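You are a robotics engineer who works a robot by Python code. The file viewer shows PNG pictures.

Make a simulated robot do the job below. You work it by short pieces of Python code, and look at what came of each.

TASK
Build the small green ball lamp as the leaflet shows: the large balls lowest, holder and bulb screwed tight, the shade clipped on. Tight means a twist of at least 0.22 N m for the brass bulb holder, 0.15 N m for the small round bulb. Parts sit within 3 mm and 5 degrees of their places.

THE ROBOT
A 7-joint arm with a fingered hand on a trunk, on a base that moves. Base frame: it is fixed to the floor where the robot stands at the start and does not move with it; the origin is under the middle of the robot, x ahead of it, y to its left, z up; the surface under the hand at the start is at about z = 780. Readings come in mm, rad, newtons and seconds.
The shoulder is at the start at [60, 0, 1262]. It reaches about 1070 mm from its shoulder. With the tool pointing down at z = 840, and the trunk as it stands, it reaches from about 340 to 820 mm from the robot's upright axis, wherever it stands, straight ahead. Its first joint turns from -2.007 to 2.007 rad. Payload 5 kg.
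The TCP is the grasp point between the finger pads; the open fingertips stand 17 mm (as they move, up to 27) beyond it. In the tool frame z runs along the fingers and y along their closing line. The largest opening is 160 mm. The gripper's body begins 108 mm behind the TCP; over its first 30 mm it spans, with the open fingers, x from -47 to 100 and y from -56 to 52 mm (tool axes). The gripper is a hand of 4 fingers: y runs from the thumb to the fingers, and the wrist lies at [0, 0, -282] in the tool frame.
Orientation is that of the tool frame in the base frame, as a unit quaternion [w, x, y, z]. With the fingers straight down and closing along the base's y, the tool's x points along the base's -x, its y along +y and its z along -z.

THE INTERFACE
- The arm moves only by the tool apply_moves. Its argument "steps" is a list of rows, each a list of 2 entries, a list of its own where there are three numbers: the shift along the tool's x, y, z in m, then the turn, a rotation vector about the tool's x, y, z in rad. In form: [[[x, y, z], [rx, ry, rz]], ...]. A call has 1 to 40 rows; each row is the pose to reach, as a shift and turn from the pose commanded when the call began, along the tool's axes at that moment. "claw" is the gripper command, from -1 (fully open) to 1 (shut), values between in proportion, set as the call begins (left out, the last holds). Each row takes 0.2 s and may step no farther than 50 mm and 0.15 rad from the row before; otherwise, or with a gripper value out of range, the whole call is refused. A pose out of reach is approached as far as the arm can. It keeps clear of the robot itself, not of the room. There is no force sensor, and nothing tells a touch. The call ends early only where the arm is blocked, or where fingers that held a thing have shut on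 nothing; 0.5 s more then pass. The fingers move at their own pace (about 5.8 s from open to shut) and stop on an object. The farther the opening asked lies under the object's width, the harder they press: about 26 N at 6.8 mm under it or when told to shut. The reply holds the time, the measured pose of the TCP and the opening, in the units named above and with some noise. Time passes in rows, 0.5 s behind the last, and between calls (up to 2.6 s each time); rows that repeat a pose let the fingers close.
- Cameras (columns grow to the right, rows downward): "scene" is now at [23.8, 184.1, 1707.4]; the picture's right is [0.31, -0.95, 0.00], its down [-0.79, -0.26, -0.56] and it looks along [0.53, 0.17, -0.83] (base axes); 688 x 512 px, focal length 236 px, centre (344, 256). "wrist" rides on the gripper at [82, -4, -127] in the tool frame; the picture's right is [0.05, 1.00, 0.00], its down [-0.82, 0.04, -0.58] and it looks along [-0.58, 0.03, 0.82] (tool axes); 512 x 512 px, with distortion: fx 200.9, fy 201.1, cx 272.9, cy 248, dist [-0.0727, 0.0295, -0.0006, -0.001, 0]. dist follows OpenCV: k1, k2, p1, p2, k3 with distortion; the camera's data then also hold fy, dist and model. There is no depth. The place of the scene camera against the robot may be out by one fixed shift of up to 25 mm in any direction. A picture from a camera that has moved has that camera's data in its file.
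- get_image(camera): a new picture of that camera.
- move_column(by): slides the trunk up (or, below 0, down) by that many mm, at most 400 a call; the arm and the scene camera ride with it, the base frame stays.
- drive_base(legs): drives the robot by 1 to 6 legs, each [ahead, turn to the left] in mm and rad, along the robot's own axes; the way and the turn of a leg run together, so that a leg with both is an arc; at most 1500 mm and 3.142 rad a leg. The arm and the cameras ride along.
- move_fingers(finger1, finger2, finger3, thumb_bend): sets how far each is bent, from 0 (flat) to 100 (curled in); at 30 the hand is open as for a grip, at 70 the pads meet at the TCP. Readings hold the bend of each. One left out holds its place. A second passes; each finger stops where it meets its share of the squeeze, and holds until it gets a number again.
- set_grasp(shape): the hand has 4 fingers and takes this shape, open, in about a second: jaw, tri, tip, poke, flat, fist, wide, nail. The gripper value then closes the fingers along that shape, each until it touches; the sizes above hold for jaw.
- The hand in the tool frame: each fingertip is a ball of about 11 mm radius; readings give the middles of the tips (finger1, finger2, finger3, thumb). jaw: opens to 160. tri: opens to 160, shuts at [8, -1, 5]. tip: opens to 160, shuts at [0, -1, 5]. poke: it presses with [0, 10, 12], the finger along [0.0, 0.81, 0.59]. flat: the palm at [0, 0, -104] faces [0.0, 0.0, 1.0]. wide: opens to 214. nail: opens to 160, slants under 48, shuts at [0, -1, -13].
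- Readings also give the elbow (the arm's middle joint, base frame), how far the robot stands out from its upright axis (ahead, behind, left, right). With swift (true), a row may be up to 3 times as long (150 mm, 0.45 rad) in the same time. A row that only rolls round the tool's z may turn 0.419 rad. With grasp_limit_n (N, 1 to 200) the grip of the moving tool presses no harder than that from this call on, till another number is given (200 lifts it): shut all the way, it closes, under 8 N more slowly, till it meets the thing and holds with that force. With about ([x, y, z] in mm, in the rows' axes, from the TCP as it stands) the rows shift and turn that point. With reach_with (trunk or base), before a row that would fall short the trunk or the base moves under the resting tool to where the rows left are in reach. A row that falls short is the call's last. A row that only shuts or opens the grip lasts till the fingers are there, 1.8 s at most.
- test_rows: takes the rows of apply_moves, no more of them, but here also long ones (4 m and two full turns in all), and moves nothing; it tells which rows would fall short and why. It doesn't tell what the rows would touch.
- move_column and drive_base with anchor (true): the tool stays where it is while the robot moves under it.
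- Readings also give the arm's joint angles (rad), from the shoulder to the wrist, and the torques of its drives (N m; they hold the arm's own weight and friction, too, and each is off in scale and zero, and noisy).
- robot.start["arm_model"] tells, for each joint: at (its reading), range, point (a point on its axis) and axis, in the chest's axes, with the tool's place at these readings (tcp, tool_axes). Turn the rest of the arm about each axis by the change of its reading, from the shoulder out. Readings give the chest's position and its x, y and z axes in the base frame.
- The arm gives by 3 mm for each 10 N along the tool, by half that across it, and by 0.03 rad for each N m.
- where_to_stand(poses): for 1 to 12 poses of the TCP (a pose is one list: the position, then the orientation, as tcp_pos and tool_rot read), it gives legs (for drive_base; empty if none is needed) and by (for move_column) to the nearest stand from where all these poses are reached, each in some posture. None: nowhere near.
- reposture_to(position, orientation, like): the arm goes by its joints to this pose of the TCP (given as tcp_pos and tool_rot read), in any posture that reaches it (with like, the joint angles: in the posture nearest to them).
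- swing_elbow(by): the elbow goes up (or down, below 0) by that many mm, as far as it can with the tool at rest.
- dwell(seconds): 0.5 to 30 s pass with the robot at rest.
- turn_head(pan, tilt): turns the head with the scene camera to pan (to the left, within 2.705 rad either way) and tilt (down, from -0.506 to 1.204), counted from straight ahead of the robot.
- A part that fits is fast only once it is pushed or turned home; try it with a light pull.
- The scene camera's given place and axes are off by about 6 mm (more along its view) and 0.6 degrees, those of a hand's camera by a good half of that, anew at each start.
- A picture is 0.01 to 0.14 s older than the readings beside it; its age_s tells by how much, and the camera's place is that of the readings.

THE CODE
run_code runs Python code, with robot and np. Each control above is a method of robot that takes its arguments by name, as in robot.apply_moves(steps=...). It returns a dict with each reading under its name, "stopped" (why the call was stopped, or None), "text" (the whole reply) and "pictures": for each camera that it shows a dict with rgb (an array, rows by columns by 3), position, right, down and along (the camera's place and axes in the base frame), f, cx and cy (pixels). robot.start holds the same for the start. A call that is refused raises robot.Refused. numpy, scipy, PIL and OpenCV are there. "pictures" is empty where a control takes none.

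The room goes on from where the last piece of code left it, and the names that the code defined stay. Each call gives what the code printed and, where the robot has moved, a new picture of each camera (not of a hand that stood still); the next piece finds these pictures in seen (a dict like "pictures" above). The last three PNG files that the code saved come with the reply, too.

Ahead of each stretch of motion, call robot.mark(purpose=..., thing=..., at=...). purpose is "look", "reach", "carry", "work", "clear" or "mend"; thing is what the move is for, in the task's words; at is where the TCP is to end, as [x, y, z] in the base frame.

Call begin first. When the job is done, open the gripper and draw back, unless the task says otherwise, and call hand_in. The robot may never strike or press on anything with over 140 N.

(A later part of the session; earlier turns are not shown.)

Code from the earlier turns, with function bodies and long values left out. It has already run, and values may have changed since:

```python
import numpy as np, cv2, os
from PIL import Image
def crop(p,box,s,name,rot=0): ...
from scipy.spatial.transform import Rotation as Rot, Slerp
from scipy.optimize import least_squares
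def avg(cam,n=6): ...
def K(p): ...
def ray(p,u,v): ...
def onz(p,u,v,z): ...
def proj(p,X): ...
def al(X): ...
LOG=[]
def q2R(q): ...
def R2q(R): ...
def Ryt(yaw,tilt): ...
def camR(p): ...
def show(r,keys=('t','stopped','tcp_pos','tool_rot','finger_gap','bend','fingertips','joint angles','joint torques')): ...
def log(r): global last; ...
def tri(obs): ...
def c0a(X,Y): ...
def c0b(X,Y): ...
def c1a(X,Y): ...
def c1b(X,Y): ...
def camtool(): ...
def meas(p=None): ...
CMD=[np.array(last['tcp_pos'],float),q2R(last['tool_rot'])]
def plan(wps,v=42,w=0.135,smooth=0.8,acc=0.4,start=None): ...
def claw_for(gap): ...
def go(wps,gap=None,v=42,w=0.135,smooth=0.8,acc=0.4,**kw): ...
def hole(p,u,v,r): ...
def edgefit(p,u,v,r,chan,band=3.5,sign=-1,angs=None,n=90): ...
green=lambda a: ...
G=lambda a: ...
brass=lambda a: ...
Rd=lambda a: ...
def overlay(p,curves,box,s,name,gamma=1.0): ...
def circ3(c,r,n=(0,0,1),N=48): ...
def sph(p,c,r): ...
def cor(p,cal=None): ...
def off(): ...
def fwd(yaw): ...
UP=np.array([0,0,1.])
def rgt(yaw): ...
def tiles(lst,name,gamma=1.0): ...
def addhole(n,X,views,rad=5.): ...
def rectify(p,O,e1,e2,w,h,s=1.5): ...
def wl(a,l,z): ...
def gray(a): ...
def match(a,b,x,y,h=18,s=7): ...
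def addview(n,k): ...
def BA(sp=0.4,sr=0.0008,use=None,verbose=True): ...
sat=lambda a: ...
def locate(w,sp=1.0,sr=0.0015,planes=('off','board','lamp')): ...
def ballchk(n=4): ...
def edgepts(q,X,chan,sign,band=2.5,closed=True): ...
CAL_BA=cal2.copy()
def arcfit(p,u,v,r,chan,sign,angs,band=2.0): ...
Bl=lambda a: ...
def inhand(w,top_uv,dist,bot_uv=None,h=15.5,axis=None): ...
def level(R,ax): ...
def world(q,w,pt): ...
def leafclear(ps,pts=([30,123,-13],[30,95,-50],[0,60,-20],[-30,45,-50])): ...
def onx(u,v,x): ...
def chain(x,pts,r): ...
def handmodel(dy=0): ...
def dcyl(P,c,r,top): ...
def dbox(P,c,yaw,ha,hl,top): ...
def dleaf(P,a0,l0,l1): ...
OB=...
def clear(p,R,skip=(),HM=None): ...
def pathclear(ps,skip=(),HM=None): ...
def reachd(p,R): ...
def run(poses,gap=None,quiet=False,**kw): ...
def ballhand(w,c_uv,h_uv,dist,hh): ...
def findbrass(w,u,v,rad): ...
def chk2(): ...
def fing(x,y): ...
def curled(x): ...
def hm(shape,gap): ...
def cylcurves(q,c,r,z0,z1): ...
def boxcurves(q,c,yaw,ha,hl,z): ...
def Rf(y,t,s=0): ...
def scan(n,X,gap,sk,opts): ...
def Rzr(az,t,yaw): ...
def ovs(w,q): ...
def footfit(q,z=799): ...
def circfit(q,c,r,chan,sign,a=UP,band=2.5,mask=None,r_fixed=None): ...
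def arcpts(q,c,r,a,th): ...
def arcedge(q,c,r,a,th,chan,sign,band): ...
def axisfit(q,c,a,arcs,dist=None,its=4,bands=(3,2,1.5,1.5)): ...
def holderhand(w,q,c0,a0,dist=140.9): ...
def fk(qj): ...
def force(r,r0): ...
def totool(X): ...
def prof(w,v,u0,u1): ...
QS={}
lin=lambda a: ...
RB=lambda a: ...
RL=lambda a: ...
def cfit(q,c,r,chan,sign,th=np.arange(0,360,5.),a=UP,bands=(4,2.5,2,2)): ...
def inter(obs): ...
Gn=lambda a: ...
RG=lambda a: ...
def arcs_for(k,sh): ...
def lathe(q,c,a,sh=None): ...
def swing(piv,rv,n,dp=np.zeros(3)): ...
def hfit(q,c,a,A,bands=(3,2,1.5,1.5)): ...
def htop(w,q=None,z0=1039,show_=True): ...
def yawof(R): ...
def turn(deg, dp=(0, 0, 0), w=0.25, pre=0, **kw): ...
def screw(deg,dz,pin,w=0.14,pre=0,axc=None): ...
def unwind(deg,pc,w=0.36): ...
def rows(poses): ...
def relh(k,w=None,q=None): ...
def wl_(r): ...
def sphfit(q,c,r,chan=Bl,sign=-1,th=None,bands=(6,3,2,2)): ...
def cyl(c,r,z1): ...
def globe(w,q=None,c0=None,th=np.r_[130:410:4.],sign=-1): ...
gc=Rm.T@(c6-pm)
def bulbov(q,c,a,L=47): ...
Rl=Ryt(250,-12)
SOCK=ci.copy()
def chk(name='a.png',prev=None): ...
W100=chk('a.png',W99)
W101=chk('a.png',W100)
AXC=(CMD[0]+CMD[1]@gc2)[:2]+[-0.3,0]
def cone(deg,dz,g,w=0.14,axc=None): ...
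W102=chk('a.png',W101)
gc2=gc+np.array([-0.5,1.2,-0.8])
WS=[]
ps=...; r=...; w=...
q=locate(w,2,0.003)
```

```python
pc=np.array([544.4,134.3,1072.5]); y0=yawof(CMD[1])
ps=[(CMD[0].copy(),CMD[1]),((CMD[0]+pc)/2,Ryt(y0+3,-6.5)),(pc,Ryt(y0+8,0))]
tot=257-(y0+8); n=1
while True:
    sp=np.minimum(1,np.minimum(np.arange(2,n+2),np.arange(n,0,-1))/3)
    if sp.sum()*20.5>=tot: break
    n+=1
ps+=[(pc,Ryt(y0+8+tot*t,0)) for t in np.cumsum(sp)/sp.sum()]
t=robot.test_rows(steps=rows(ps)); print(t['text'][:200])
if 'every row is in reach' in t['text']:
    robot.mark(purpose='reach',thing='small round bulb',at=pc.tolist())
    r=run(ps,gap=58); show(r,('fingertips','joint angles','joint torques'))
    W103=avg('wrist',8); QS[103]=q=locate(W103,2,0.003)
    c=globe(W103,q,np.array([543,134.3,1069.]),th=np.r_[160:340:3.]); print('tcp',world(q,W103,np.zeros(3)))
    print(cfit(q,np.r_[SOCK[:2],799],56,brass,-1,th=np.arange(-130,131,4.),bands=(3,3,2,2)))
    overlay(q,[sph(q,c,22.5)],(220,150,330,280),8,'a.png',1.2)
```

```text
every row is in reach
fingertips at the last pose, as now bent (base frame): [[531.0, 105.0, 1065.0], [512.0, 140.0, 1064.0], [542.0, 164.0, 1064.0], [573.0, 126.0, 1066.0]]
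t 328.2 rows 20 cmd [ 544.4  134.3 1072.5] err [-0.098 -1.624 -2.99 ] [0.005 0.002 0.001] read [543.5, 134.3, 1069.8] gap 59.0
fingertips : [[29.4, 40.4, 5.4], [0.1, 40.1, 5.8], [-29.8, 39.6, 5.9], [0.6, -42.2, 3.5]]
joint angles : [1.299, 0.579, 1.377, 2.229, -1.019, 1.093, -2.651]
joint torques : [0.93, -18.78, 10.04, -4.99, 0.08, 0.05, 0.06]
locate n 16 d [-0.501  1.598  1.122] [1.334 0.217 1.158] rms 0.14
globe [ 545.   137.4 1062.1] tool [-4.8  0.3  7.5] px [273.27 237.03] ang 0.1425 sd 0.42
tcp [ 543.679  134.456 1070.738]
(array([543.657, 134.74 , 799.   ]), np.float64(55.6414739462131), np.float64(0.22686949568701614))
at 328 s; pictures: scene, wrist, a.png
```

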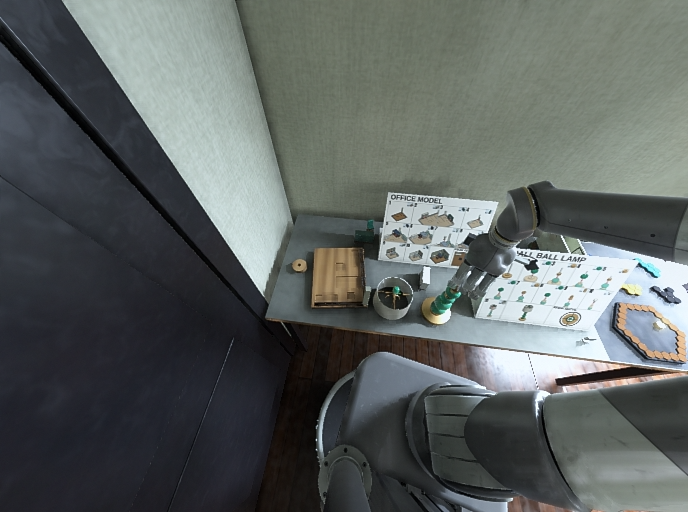

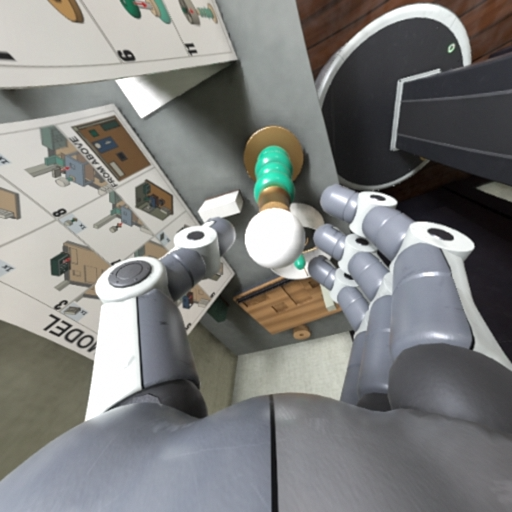

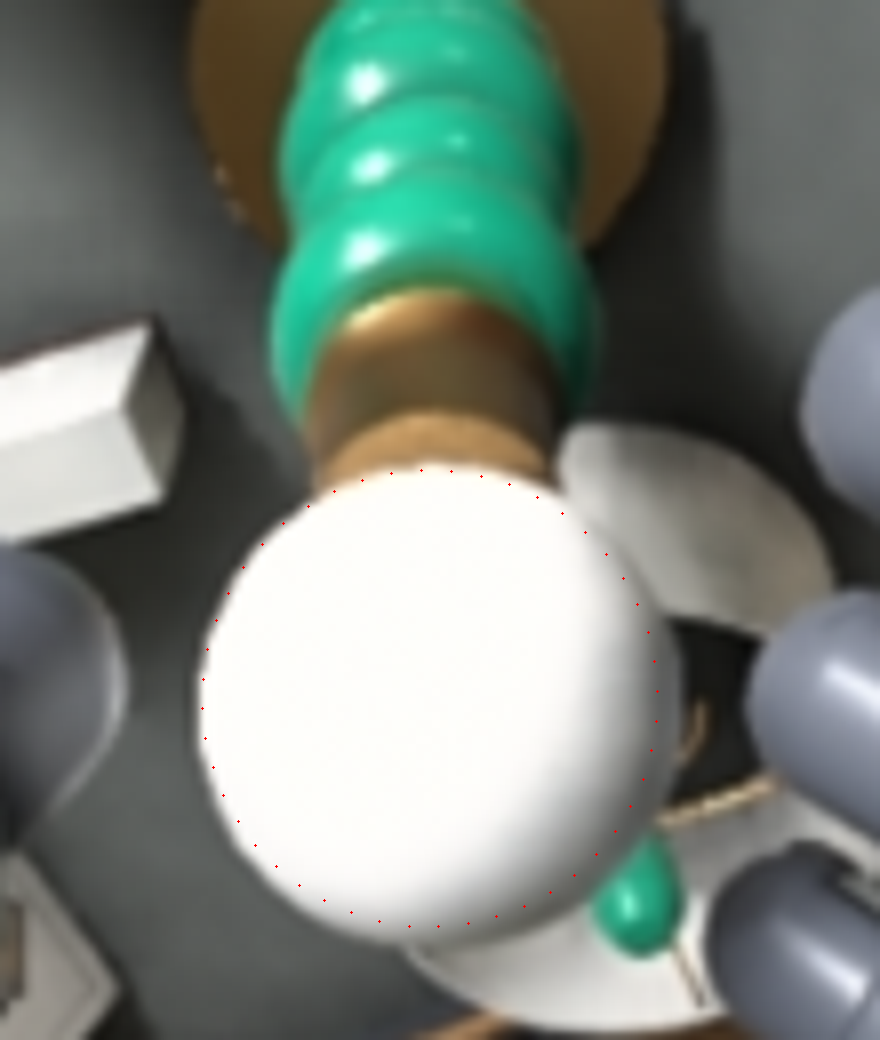

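```python
pin=np.array([-0.2,1.3,0]); AXC=np.array([544.2,134.5])
robot.mark(purpose='work',thing='small round bulb',at=[544.2,134.5,1070])
WS=[]
for i,deg in enumerate((83,83,83,83)):
    ps=screw(deg,-0.65,pin,w=0.147,pre=1 if i==0 else 0)
    r=run(ps,**(dict(claw=1.0,grasp_limit_n=12) if i==0 else {})); show(r,('fingertips','joint angles','joint torques')); print(wl_(r))
    w=avg('wrist',6); WS.append(w)
    if r['joint torques'][6]>0.17 or r['stopped']: break
q=locate(w,2,0.003); print(cfit(q,np.r_[SOCK[:2],799],56,brass,-1,th=np.arange(-130,131,4.),bands=(3,3,2,2)))
tiles([(x,274,215,56,3) for x in WS],'a.png',0.8)
```

```text
t 333.2 rows 12 cmd [ 543.865  133.228 1071.85 ] err [-1.026 -2.233 -3.341] [ 0.003  0.005 -0.   ] read [543.4, 132.9, 1069.2] gap 24.7
fingertips : [[30.1, 6.2, 4.5], [-0.3, 33.4, 6.2], [-30.1, 9.9, 5.8], [-0.3, -30.1, 4.0]]
joint angles : [1.157, 0.377, 1.148, 2.231, -0.73, 0.949, -1.381]
joint torques : [2.33, -18.6, 5.76, -5.89, -0.56, -0.32, 0.1]
[ 1.539 -2.2   -0.05 ]
t 335.6 rows 11 cmd [ 542.897  134.677 1071.2  ] err [-1.392 -0.659 -1.636] [ 0.003 -0.004  0.005] read [540.6, 133.8, 1068.8] gap 23.9
fingertips : [[30.3, 6.6, 5.7], [-0.3, 33.4, 6.2], [-30.1, 9.9, 5.8], [-0.3, -30.7, 3.4]]
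joint angles : [0.918, 0.248, 0.852, 2.243, -0.499, 0.871, -0.103]
joint torques : [4.17, -21.22, 2.31, -6.04, -0.87, 0.0, 0.12]
[-0.356 -4.516 -0.07 ]
t 338.2 rows 11 cmd [ 544.217  135.815 1070.55 ] err [-0.59 -0.99 -2.1 ] [ 0.002 -0.002  0.001] read [544.0, 136.0, 1069.0] gap 23.1
fingertips : [[30.3, 6.6, 5.7], [-0.1, 32.0, 5.8], [-29.7, 9.1, 7.4], [-0.1, -31.2, 4.3]]
joint angles : [0.688, 0.209, 0.6, 2.234, -0.394, 0.859, 1.265]
joint torques : [3.28, -21.2, 0.9, -5.35, -0.92, 0.31, 0.15]
[-2.08  -4.933 -0.1  ]
t 340.8 rows 11 cmd [ 545.507  134.643 1069.9  ] err [-0.826 -0.858 -3.216] [ 0.004 -0.     0.001] read [544.5, 133.3, 1067.0] gap 23.7
fingertips : [[30.3, 6.6, 5.7], [-0.1, 32.0, 5.8], [-29.7, 9.1, 7.4], [-0.1, -31.2, 4.3]]
joint angles : [0.492, 0.195, 0.386, 2.231, -0.326, 0.853, 2.651]
joint torques : [2.66, -22.39, 1.24, -5.06, -0.7, 0.58, 0.08]
[-3.285 -3.345 -0.03 ]
locate n 34 d [-0.09   1.07   1.541] [0.015 0.395 2.376] rms 0.12
(array([543.438, 134.117, 799.   ]), np.float64(55.71443008480014), np.float64(0.24216024607115466))
at 341 s; pictures: scene, wrist, a.png
```

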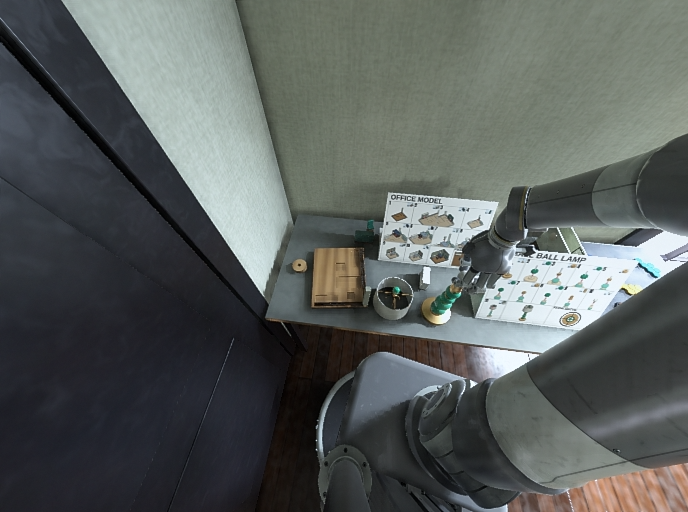

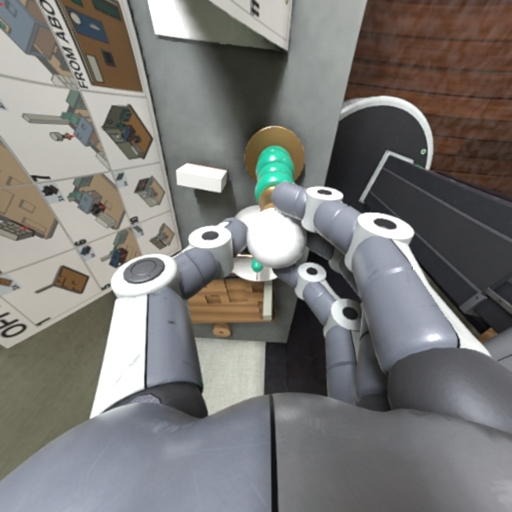

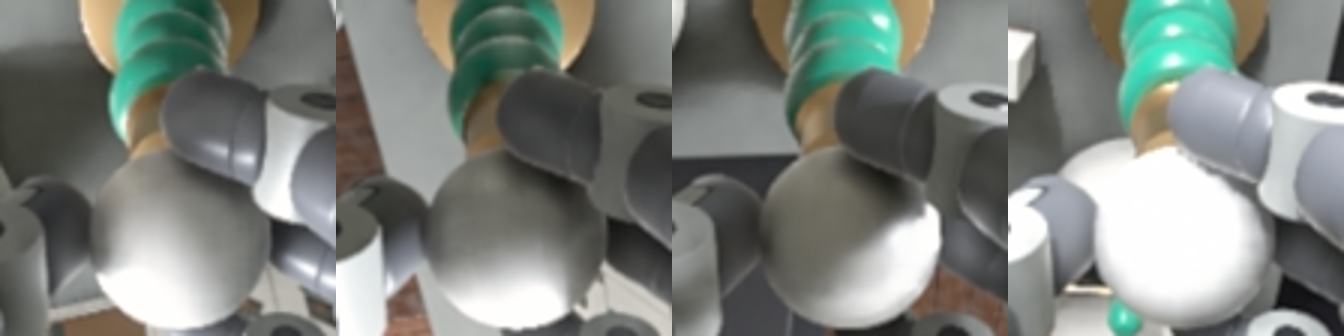

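```python
pc=np.array([544.3,134.5,1069.9]); ps=unwind(332,pc)
robot.mark(purpose='reach',thing='small round bulb',at=pc.tolist())
r=run(ps,gap=56); show(r,('fingertips','joint angles','joint torques'))
W104=avg('wrist',8); QS[104]=q=locate(W104,2,0.003); print('tcp',world(q,W104,np.zeros(3)))
for w in (W103,W104):
    a=np.asarray(w['rgb'],float)[:,273:276].mean(1); print(a[196:212,0].round(),a[203:212,2].round(),a[262:272,2].round())
tiles([(x,274,215,56,6) for x in (W103,W104)],'b.png',1.2)
pin=np.array([-0.3,1.1,0]); AXC=np.array([544.4,135.2])
robot.mark(purpose='work',thing='small round bulb',at=[544.4,135,1067.5])
WS=[]
for i,deg in enumerate((90,60,60,60,62)):
    ps=screw(deg,-deg/360*2.8,pin,w=0.147,pre=1 if i==0 else 0)
    r=run(ps,**(dict(claw=1.0,grasp_limit_n=13) if i==0 else {})); show(r,('fingertips','joint angles','joint torques')); print(wl_(r))
    w=avg('wrist',6); WS.append(w)
    if r['joint torques'][6]>0.18 or r['stopped']: break
q=locate(w,2,0.003); print(cfit(q,np.r_[SOCK[:2],799],56,brass,-1,th=np.arange(-130,131,4.),bands=(3,3,2,2)))
```

```text
t 346.1 rows 20 cmd [ 544.3  134.5 1069.9] err [-1.623 -3.575 -2.107] [0.002 0.002 0.005] read [543.3, 134.0, 1067.4] gap 56.1
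fingertips : [[29.5, 38.4, 6.5], [0.7, 38.4, 7.8], [-29.6, 39.3, 6.6], [-0.7, -41.5, 5.5]]
joint angles : [1.3, 0.579, 1.377, 2.234, -1.025, 1.087, -2.648]
joint torques : [1.61, -17.86, 10.1, -4.86, -0.02, 0.04, 0.12]
locate n 16 d [-0.256  3.355  0.662] [ 0.275 -3.277 -1.25 ] rms 0.41
tcp [ 542.933  134.298 1068.519]
[115. 114. 114. 113. 119. 153. 196. 201. 197. 192. 185. 201. 250. 255. 255. 255.] [114. 109. 108. 111. 145. 220. 246. 250. 252.] [212. 201. 188. 172. 155. 139. 125. 125. 141. 144.]
[119. 118. 118. 118. 118. 120. 138. 177. 201. 204. 199. 198. 229. 255. 255. 255.] [102. 117. 116. 115. 127. 182. 241. 250. 253.] [218. 206. 194. 178. 162. 148. 136. 119. 117. 131.]
t 351.4 rows 13 cmd [ 543.86   134.196 1069.2  ] err [-1.556 -1.446 -1.821] [ 0.006 -0.003 -0.   ] read [542.8, 133.6, 1067.8] gap 24.6
fingertips : [[30.2, 3.9, 3.3], [-0.4, 31.8, 7.0], [-29.8, 11.6, 7.0], [-0.4, -29.7, 4.0]]
joint angles : [1.143, 0.361, 1.124, 2.239, -0.7, 0.923, -1.271]
joint torques : [3.27, -17.82, 4.85, -5.26, -0.77, 0.13, 0.1]
[-0.268 -3.901 -0.05 ]
t 353.6 rows 9 cmd [ 543.26   135.165 1068.733] err [-1.389 -0.362 -2.399] [0.005 0.003 0.002] read [542.7, 135.3, 1066.9] gap 23.3
fingertips : [[30.2, 3.9, 3.3], [-0.4, 31.8, 7.0], [-30.4, 10.0, 7.0], [-0.4, -29.7, 4.0]]
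joint angles : [0.962, 0.272, 0.908, 2.238, -0.539, 0.885, -0.344]
joint torques : [3.25, -20.22, 2.76, -5.91, -0.75, 0.22, 0.11]
[-1.094 -3.944 -0.06 ]
t 355.8 rows 9 cmd [ 543.8    136.17  1068.267] err [ 0.432 -0.169 -2.35 ] [ 0.003  0.003 -0.002] read [544.6, 135.0, 1065.9] gap 22.8
fingertips : [[30.0, 3.8, 5.4], [0.3, 31.1, 6.8], [-30.4, 10.0, 7.0], [-0.4, -29.7, 4.0]]
joint angles : [0.791, 0.236, 0.717, 2.234, -0.45, 0.866, 0.635]
joint torques : [3.64, -21.31, 1.34, -5.42, -1.01, 0.22, 0.12]
[-1.571 -5.338 -0.07 ]
t 357.9 rows 9 cmd [ 544.94   136.204 1067.8  ] err [ 0.412 -1.922 -1.997] [ 0.001 -0.005 -0.004] read [545.4, 135.0, 1065.8] gap 24.5
fingertips : [[29.5, 3.3, 4.0], [0.3, 31.1, 6.8], [-30.4, 10.0, 7.0], [0.7, -31.8, 4.1]]
joint angles : [0.604, 0.206, 0.513, 2.236, -0.372, 0.845, 1.623]
joint torques : [2.67, -22.62, 1.58, -4.57, -0.44, 0.6, 0.13]
[-2.84  -2.333 -0.08 ]
t 360.1 rows 9 cmd [ 545.54   135.195 1067.318] err [-2.415 -3.018 -1.715] [-0.001 -0.003 -0.001] read [544.6, 133.0, 1065.0] gap 24.0
fingertips : [[29.5, 3.4, 5.0], [0.3, 31.1, 6.8], [-30.4, 10.0, 7.0], [0.7, -31.8, 4.1]]
joint angles : [0.469, 0.195, 0.365, 2.236, -0.326, 0.841, 2.662]
joint torques : [2.24, -22.38, 2.62, -4.36, -0.14, 0.48, 0.02]
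[-2.143 -0.189  0.03 ]
locate n 42 d [0.765 2.087 0.57 ] [0.086 0.111 1.558] rms 0.11
(array([543.442, 133.846, 799.   ]), np.float64(55.63819297449435), np.float64(0.2296413730147251))
at 360 s; pictures: scene, wrist, b.png
```

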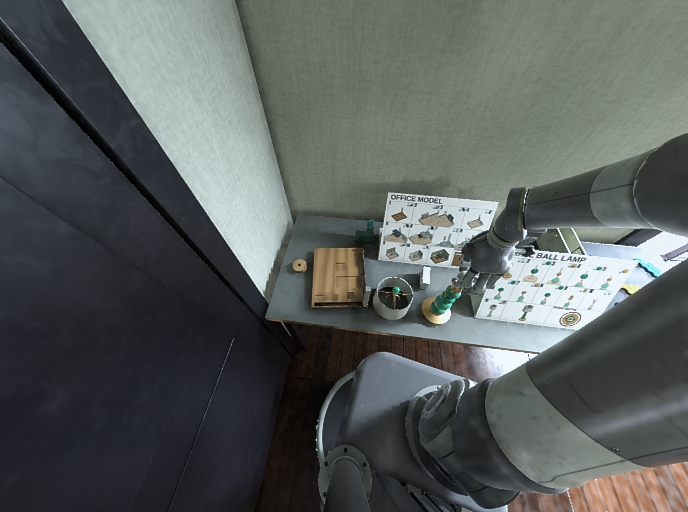

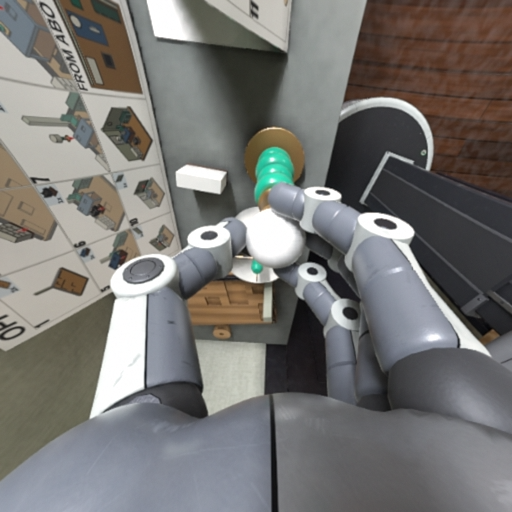

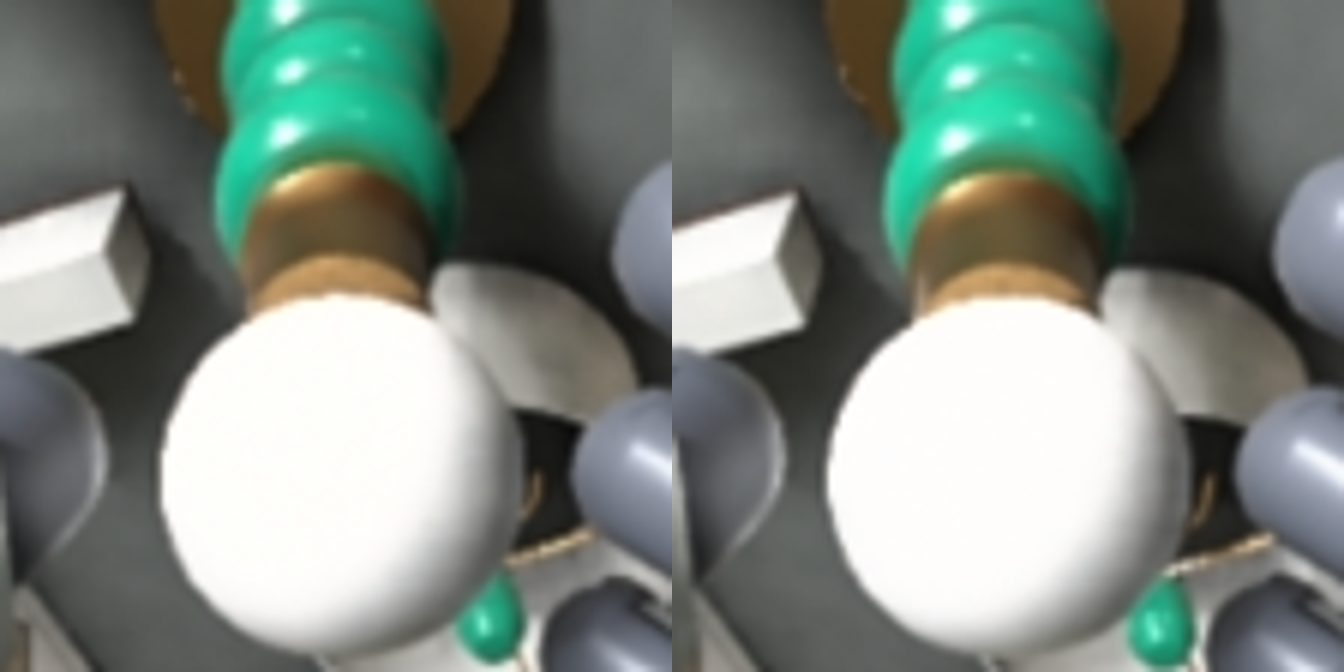

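```python
pc=np.array([544.4,134.8,1067.5]); ps=unwind(332,pc)
robot.mark(purpose='reach',thing='small round bulb',at=pc.tolist())
r=run(ps,gap=56); show(r,('fingertips','joint angles','joint torques'))
W105=avg('wrist',8); QS[105]=q=locate(W105,2,0.003); print('tcp',world(q,W105,np.zeros(3)))
for w in (W104,W105):
    a=np.asarray(w['rgb'],float)[:,273:276].mean(1); print(a[196:212,0].round(),a[203:212,2].round(),a[262:272,2].round())
tiles([(x,274,215,56,6) for x in (W104,W105)],'b.png',1.2)
robot.mark(purpose='work',thing='small round bulb',at=[544.4,135,1066])
WS=[]
for i,deg in enumerate((100,45,45)):
    ps=screw(deg,-deg/360*2.8,pin,w=0.147,pre=1 if i==0 else 0)
    r=run(ps,**(dict(claw=1.0,grasp_limit_n=13) if i==0 else {})); show(r,('fingertips','joint angles','joint torques')); print(wl_(r))
    w=avg('wrist',6); WS.append(w)
    if r['joint torques'][6]>0.18 or r['stopped']: break
q=locate(w,2,0.003); print(cfit(q,np.r_[SOCK[:2],799],56,brass,-1,th=np.arange(-130,131,4.),bands=(3,3,2,2)))
```

```text
t 365.4 rows 20 cmd [ 544.4  134.8 1067.5] err [-1.652 -3.244 -2.624] [0.002 0.001 0.003] read [544.2, 134.1, 1065.1] gap 56.1
fingertips : [[29.3, 38.6, 5.9], [0.7, 38.5, 6.1], [-30.5, 38.9, 5.3], [0.6, -41.3, 4.0]]
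joint angles : [1.293, 0.588, 1.368, 2.236, -1.037, 1.082, -2.637]
joint torques : [0.88, -19.42, 9.82, -4.83, 0.1, -0.06, 0.08]
locate n 18 d [-0.147  2.797  0.663] [-0.921 -2.429  1.278] rms 0.31
tcp [ 542.801  134.255 1065.496]
[119. 118. 118. 118. 118. 120. 138. 177. 201. 204. 199. 198. 229. 255. 255. 255.] [102. 117. 116. 115. 127. 182. 241. 250. 253.] [218. 206. 194. 178. 162. 148. 136. 119. 117. 131.]
[117. 116. 116. 116. 115. 116. 116. 126. 165. 195. 201. 201. 227. 255. 255. 255.] [ 72.  97. 116. 118. 127. 175. 240. 250. 253.] [221. 209. 196. 181. 164. 150. 137. 121. 115. 117.]
t 371.4 rows 14 cmd [ 543.694  134.305 1066.722] err [-1.189 -0.338 -3.056] [ 0.002 -0.001  0.007] read [542.2, 133.4, 1063.7] gap 25.0
fingertips : [[30.2, 4.7, 5.9], [0.4, 32.0, 5.5], [-29.5, 8.6, 6.5], [0.4, -30.7, 4.1]]
joint angles : [1.1, 0.344, 1.073, 2.241, -0.67, 0.908, -1.119]
joint torques : [2.76, -18.14, 5.54, -5.07, 0.02, 0.67, 0.34]
[-2.128 -1.181 -0.29 ]
locate n 17 d [ 2.453 -2.21   0.848] [ 0.135  1.227 -1.131] rms 0.28
(array([544.208, 134.088, 799.   ]), np.float64(55.545311482635434), np.float64(0.22882353586428086))
at 371 s; pictures: scene, wrist, b.png
```

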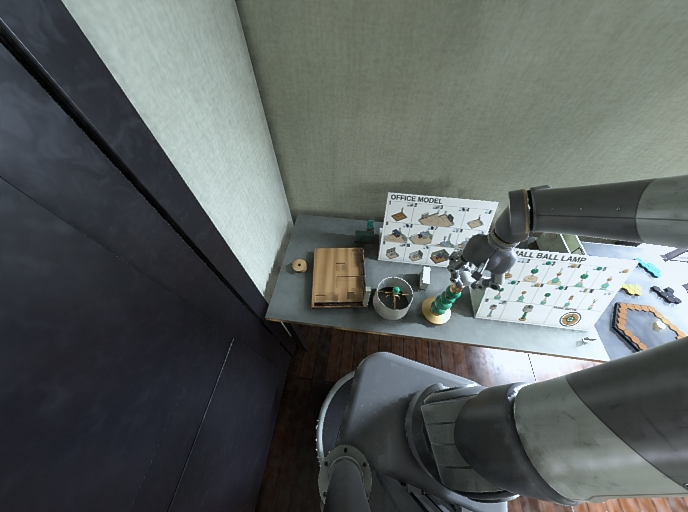

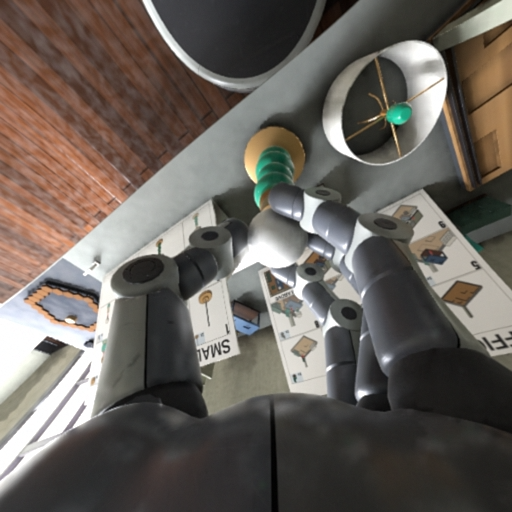

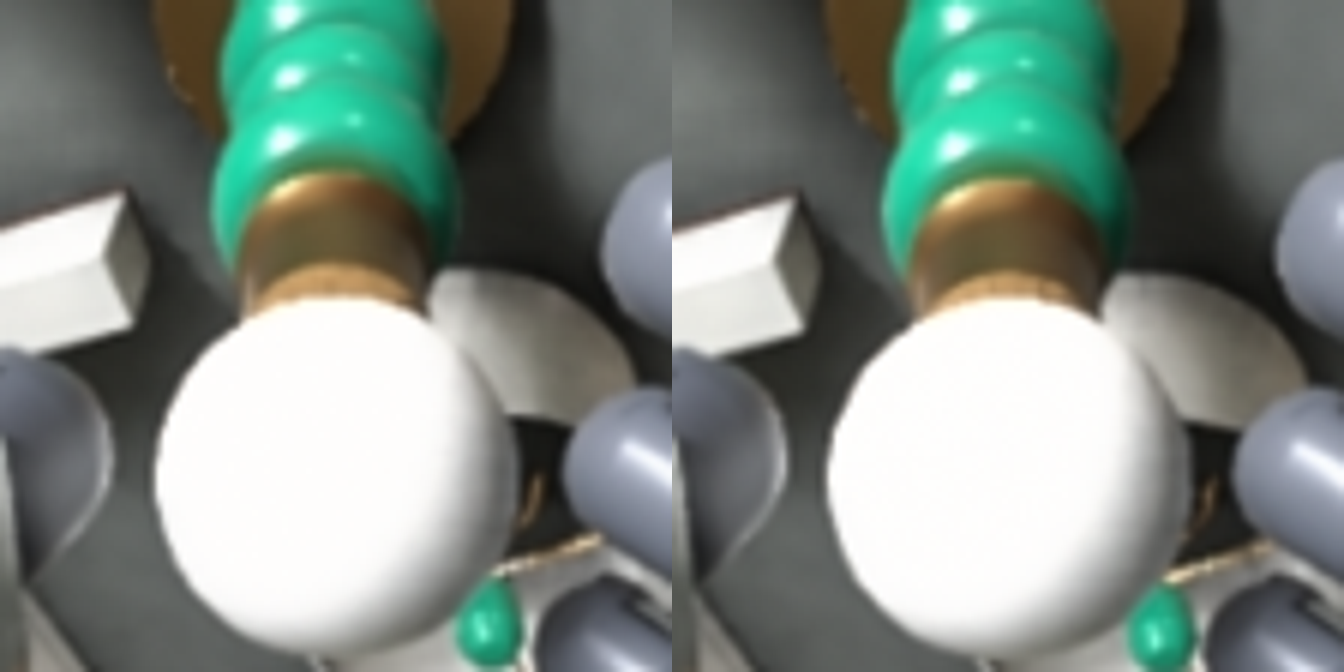

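```python
r=log(robot.dwell(seconds=0.5)); show(r,('joint torques',))
W106=WS[-1]
SH=np.array([523,301,895.]); cand=[]
for i,(r_,p) in enumerate(LOG):
    q=cor(p,CAL_BA); d=SH-q['position']
    if d@q['along']>0.6*np.linalg.norm(d):
        u,v=proj(q,SH)[0]
        if 40<u<470 and 30<v<330: cand.append((round(np.linalg.norm(d)),i,int(u),int(v)))
cand.sort(); print(cand[:40])
sel=[];
for c_ in cand:
    if all(abs(c_[2]-s_[2])+abs(c_[3]-s_[3])>22 for s_ in sel): sel.append(c_)
sel=sel[:12]; ims=[]; print(sel)
for D,i,u,v in sel:
    h=int(75*201/D); im=Image.fromarray((255*(LOG[i][1]['rgb']/255.)**0.8).astype(np.uint8)).crop((u-h,v-h,u+h,v+h)).resize((360,360),Image.BICUBIC); ims.append(np.array(im))
Image.fromarray(np.vstack([np.hstack(ims[i:i+4]) for i in (0,4,8)])).save('a.png')
```

```text
joint torques : [2.6, -18.28, 5.36, -4.45, 0.07, 0.87, 0.38]
[(189, 70, 442, 64), (215, 16, 145, 31), (217, 31, 153, 42), (219, 30, 154, 44), (232, 40, 169, 84), (233, 41, 169, 84), (248, 49, 176, 107), (250, 48, 175, 107), (262, 57, 186, 126), (262, 58, 186, 127), (264, 56, 187, 127), (269, 69, 423, 217), (270, 68, 421, 216), (276, 114, 170, 47), (280, 95, 177, 50), (281, 116, 150, 94), (286, 76, 407, 227), (286, 77, 407, 227), (286, 115, 148, 94), (289, 99, 152, 102), (290, 103, 150, 103), (291, 39, 200, 154), (292, 98, 397, 99), (292, 102, 399, 97), (293, 15, 201, 153), (298, 55, 199, 157), (299, 29, 197, 153), (307, 67, 397, 204), (309, 111, 404, 166), (310, 106, 403, 164), (311, 108, 150, 177), (312, 94, 400, 160), (314, 75, 392, 221), (316, 66, 393, 200), (318, 28, 200, 163), (319, 11, 216, 246), (320, 47, 201, 165), (322, 38, 208, 173), (322, 137, 168, 78), (323, 54, 206, 171)]
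[(189, 70, 442, 64), (215, 16, 145, 31), (232, 40, 169, 84), (248, 49, 176, 107), (262, 57, 186, 126), (269, 69, 423, 217), (276, 114, 170, 47), (281, 116, 150, 94), (286, 76, 407, 227), (291, 39, 200, 154), (292, 98, 397, 99), (307, 67, 397, 204)]
at 372 s; pictures: scene, wrist, a.png
```

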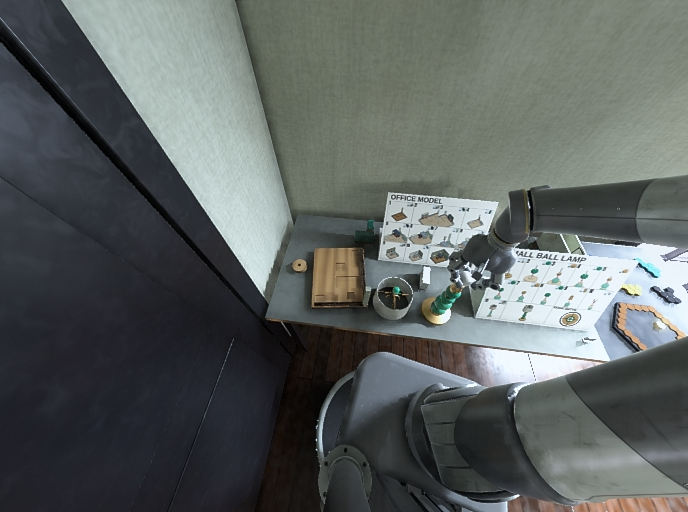

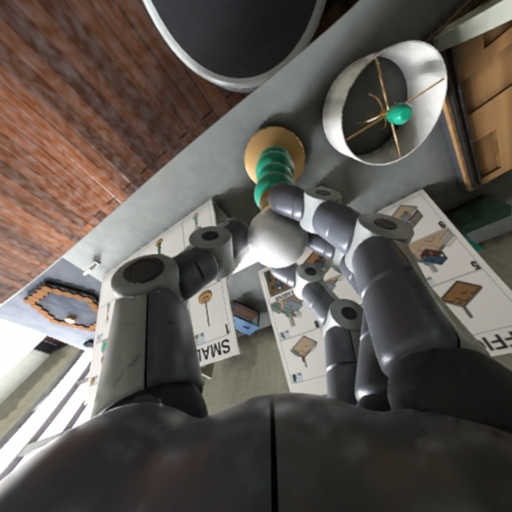

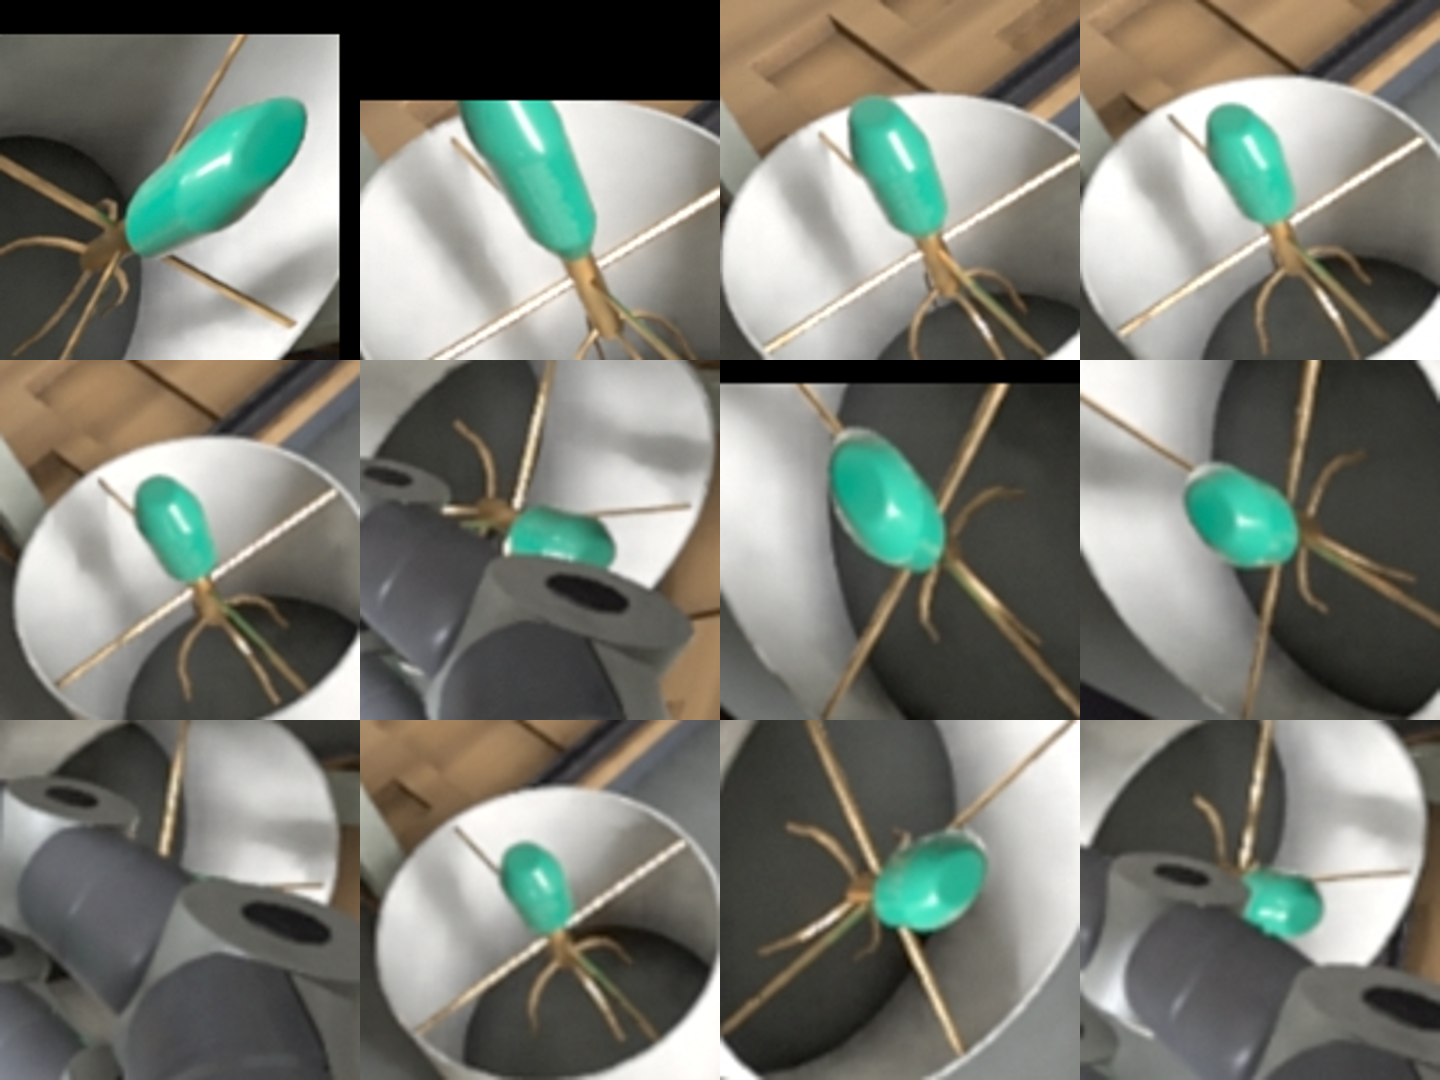

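```python
V={}
for i in (40,49,57,39,70,98,116):
    V[i]=locate(LOG[i][1],2,0.003)
V[102]=locate(W102,2,0.003); V[106]=locate(W106,2,0.003); V[83]=QS[83]
# knob silhouettes
def knobpts(q):
    u,v=proj(q,np.array([523,301,903.]))[0]; D=np.linalg.norm(q['position']-[523,301,903]); h=int(42*201/D); u,v=int(u),int(v)
    a=np.asarray(q['rgb'],float); g=np.zeros((512,512)); sl=(slice(max(v-h,0),v+h),slice(max(u-h,0),u+h)); g[sl]=(a[...,1]-a[...,0])[sl]
    G4=cv2.resize(g,None,fx=6,fy=6,interpolation=cv2.INTER_CUBIC); cs,_=cv2.findContours((G4>55).astype(np.uint8),cv2.RETR_EXTERNAL,cv2.CHAIN_APPROX_NONE)
    c=max(cs,key=cv2.contourArea)[:,0]; c=c[::max(1,len(c)//50)]; return (c+0.5)/6-0.5
KP={k:knobpts(V[k]) for k in (40,49,57,39,70,102,98)}
tt=np.array([0,0.15,0.3,0.45,0.6,0.75,0.88,1.0])
def knobhull(q,c,z0,z1,rs,a=UP):
    P=np.vstack([circ3(c+a*(z0+(z1-z0)*t),r,a,N=40) for t,r in zip(tt,rs)]); return cv2.convexHull(proj(q,P).astype(np.float32))
def f(x):
    e=[]
    for j,(k,pts) in enumerate(KP.items()):
        H=knobhull(V[k],np.r_[x[:2],0],x[2],x[3],x[4:12]); e+=[cv2.pointPolygonTest(H,(float(p[0]+x[12+2*j]),float(p[1]+x[13+2*j])),True) for p in pts]
    return np.r_[e,x[12:]*2,np.diff(x[4:12],2)*0.3]
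x0=np.r_[523,301,888,918,7,9,10,11,11.5,11,10,8,np.zeros(14)]
s=least_squares(lambda d:f(x0+d-10),np.zeros(len(x0))+10,loss='soft_l1',f_scale=0.5,diff_step=1e-2); xk=x0+s.x-10; print(xk.round(1),s.fun.std())
SC=xk[:2]
def shadeov(q,c,a=UP):   # c: point on the axis at table height 783
    return [proj(q,circ3(c,72,a,N=90)),proj(q,circ3(c+102*a,65,a,N=90)),knobhull(q,c,xk[2]-783,xk[3]-783,xk[4:12],a)[:,0]]
for k,nm in ((49,'a.png'),(102,'b.png'),(70,'c.png')):
    q=V[k]; u,v=proj(q,np.r_[SC,870])[0].astype(int); print(k,u-60,v-60)
    overlay(q,shadeov(q,np.r_[SC,783])+[proj(q,np.array([np.r_[SC,z] for z in range(830,890,10)]))],(u-60,v-60,u+60,v+60),8,nm,0.8)
```

```text
locate n 12 d [-1.448  0.685  2.334] [ 0.404  0.876 -0.859] rms 0.22
locate n 35 d [ 0.069 -0.311  1.19 ] [-1.262 -1.127 -0.918] rms 0.38
locate n 39 d [-0.343  1.017  1.819] [-1.791  1.983 -1.679] rms 0.29
locate n 58 d [0.365 1.091 1.371] [-1.638  5.124 -2.195] rms 0.22
locate n 6 d [-0.634  0.139  0.339] [-1.132  0.287  1.25 ] rms 0.12
locate n 22 d [ 2.156 -1.606 -0.216] [-1.068  0.298  0.557] rms 0.08
locate: few points 0
locate n 56 d [1.531 1.45  1.312] [-1.558 -0.482 -0.41 ] rms 0.14
locate n 17 d [ 2.453 -2.21   0.848] [ 0.135  1.227 -1.131] rms 0.28
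[523.6 303.7 886.4 913.5   8.4   8.6   9.    9.5  10.    9.6   8.2   7.1   0.1  -0.6  -0.1  -0.5   0.1   0.4   0.2   0.7   0.3   0.1   0.1  -0.1  -0.   -0.9] 0.4841627641295319
49 124 66
102 331 85
70 353 30
at 372 s; pictures: a.png, b.png, c.png
```

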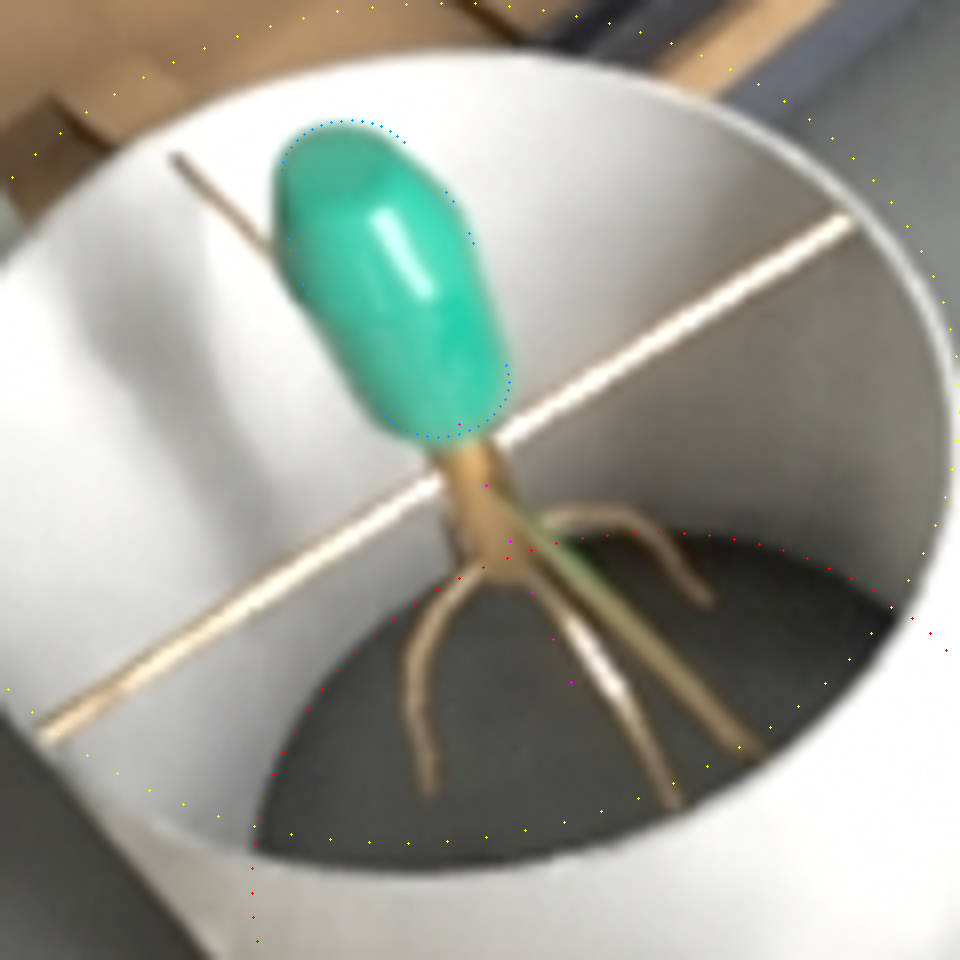

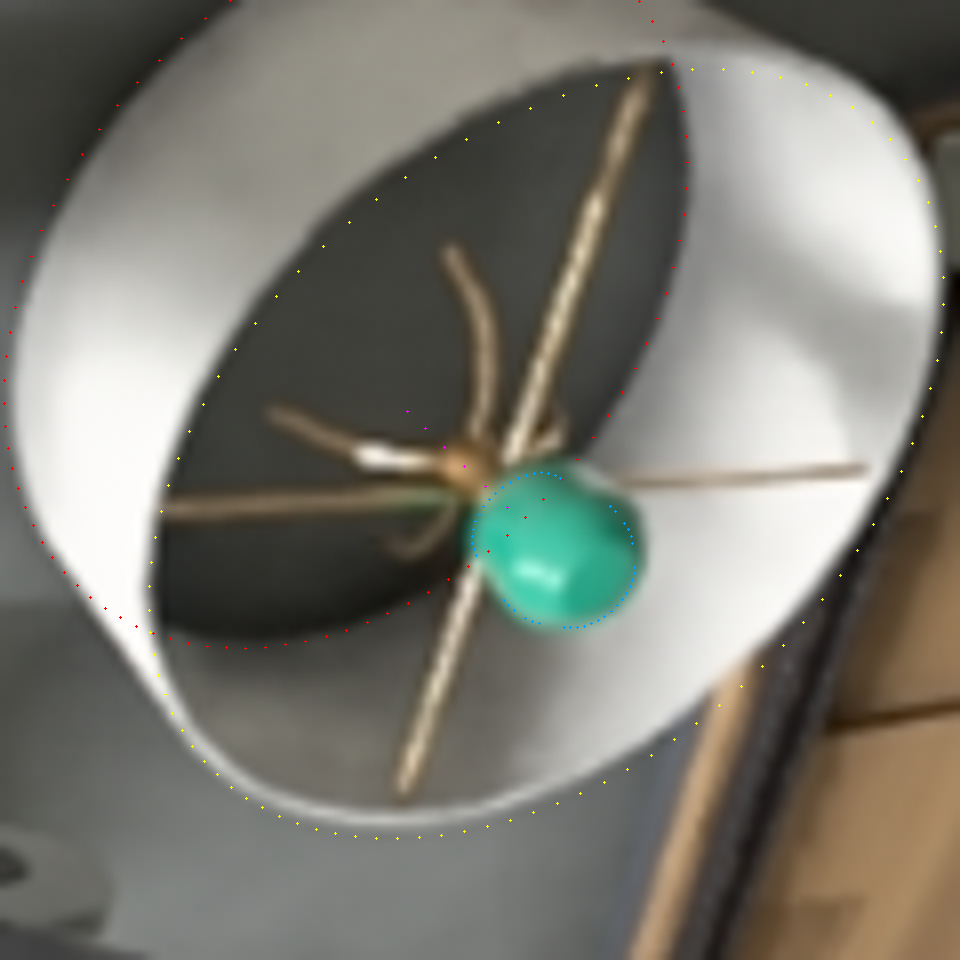

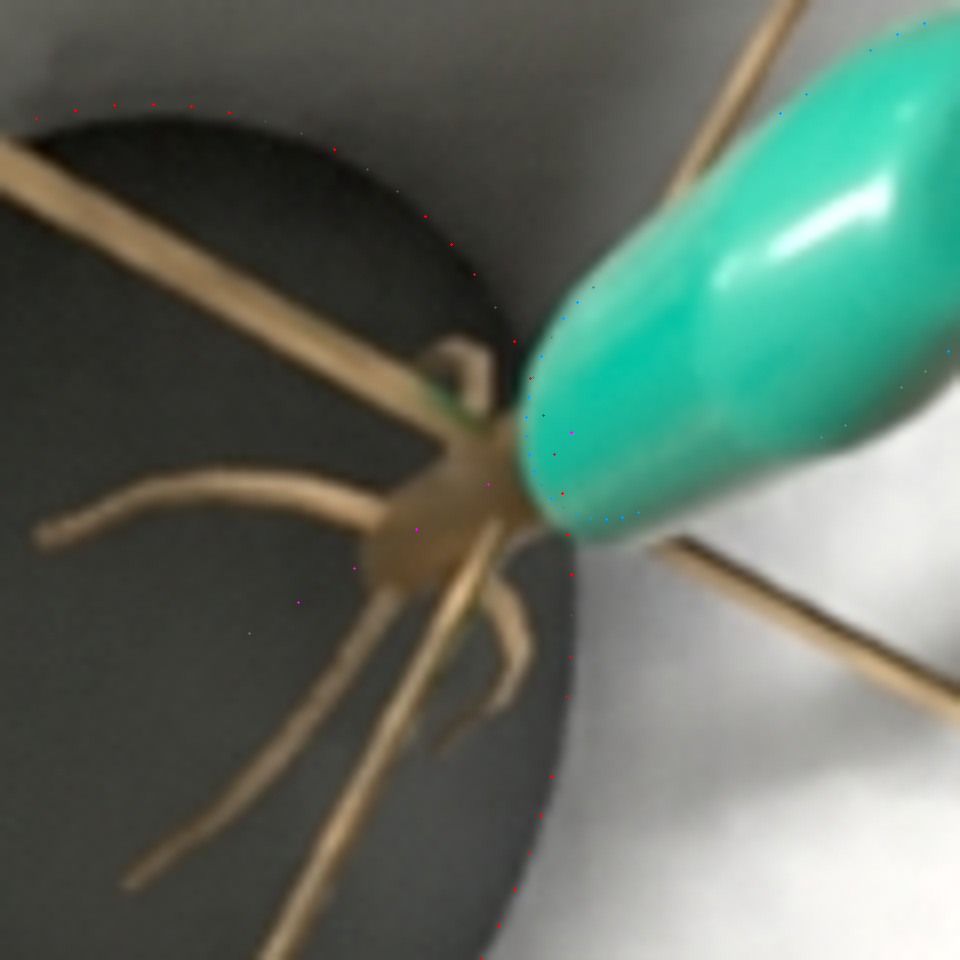

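```python
def px(k,x,y):
    o={49:(124,66),102:(331,85),70:(353,30)}[k]; q=V[k]; return (q['position'],ray(q,o[0]+x/8-0.5,o[1]+y/8-0.5))
for nm,o in (('prongA',[px(49,431,792),px(102,273,413),px(70,130,883)]),('prongA2',[px(49,431,792),px(102,450,250),px(70,42,540)]),('prongB',[px(102,273,413),px(70,130,883)]),('prongC',[px(102,450,250),px(70,42,540)]),('spoke',[px(49,175,157),px(102,865,470)]),('spoke2',[px(49,852,217),px(102,403,795)])):
    X,e=inter(o); print(nm,X.round(1),e,'r',np.hypot(*(X[:2]-SC)).round(1),np.degrees(np.arctan2(*(X[:2]-SC)[::-1])).round())
Rs=Ryt(192.8,0); pgS=np.r_[SC,899.5]-Rs@np.array([0,1,5]); phS=pgS+[0.5,0.5,42]
OB['bulb']=cyl(np.array([543.4,134.3]),22.5,1087); OB['stack']=cyl(np.array([543.4,134.3]),29,990); OB.pop('rod')
p0,R0=CMD[0].copy(),CMD[1]; y0=yawof(R0)
ps=plan([(p0+[0,2,62],Ryt(y0+6,0)),([531,245,1125],Ryt(178,0)),([524,300,1040],Ryt(190,0)),(phS,Rs)],v=32,smooth=0.7,acc=0.35)
pcl=pathclear(ps+[(pgS,Rs)],(),hm('jaw',56)); print(pcl); t=robot.test_rows(steps=rows(ps+[(pgS,Rs)])); print(t['text'])
print(clear(pgS,Rs,('knob','shade'),hm('jaw',56)))
```

```text
prongA [523.2 309.9 797.8] [np.float64(29.93), np.float64(22.4), np.float64(17.41)] r 6.1 93.0
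prongA2 [504.1 295.6 814.9] [np.float64(12.85), np.float64(10.36), np.float64(23.0)] r 21.1 -157.0
prongB [538.  310.3 785. ] [np.float64(12.3), np.float64(12.3)] r 15.8 25.0
prongC [507.  294.9 802.9] [np.float64(16.28), np.float64(16.28)] r 18.8 -152.0
spoke [508.1 368.  874.7] [np.float64(0.06), np.float64(0.06)] r 66.1 104.0
spoke2 [586.5 321.1 871.4] [np.float64(1.95), np.float64(1.95)] r 65.3 15.0
[(4, 'bulb'), (4, 'bulb'), (16, 'bulb'), (22, 'bulb'), (22, 'bulb'), (30, 'bulb'), (42, 'bulb'), (52, 'bulb'), (55, 'bulb'), (57, 'bulb'), (62, 'bulb'), (45, 'post'), (30, 'knob'), (22, 'knob'), (1, 'shade')]
every row is in reach
fingertips at the last pose, as now bent (base frame): [[492.0, 299.0, 897.0], [515.0, 333.0, 896.0], [549.0, 316.0, 896.0], [529.0, 272.0, 898.0]]
[(19, 'post'), (57, 'stack')]
at 372 s; pictures: scene, wrist
```

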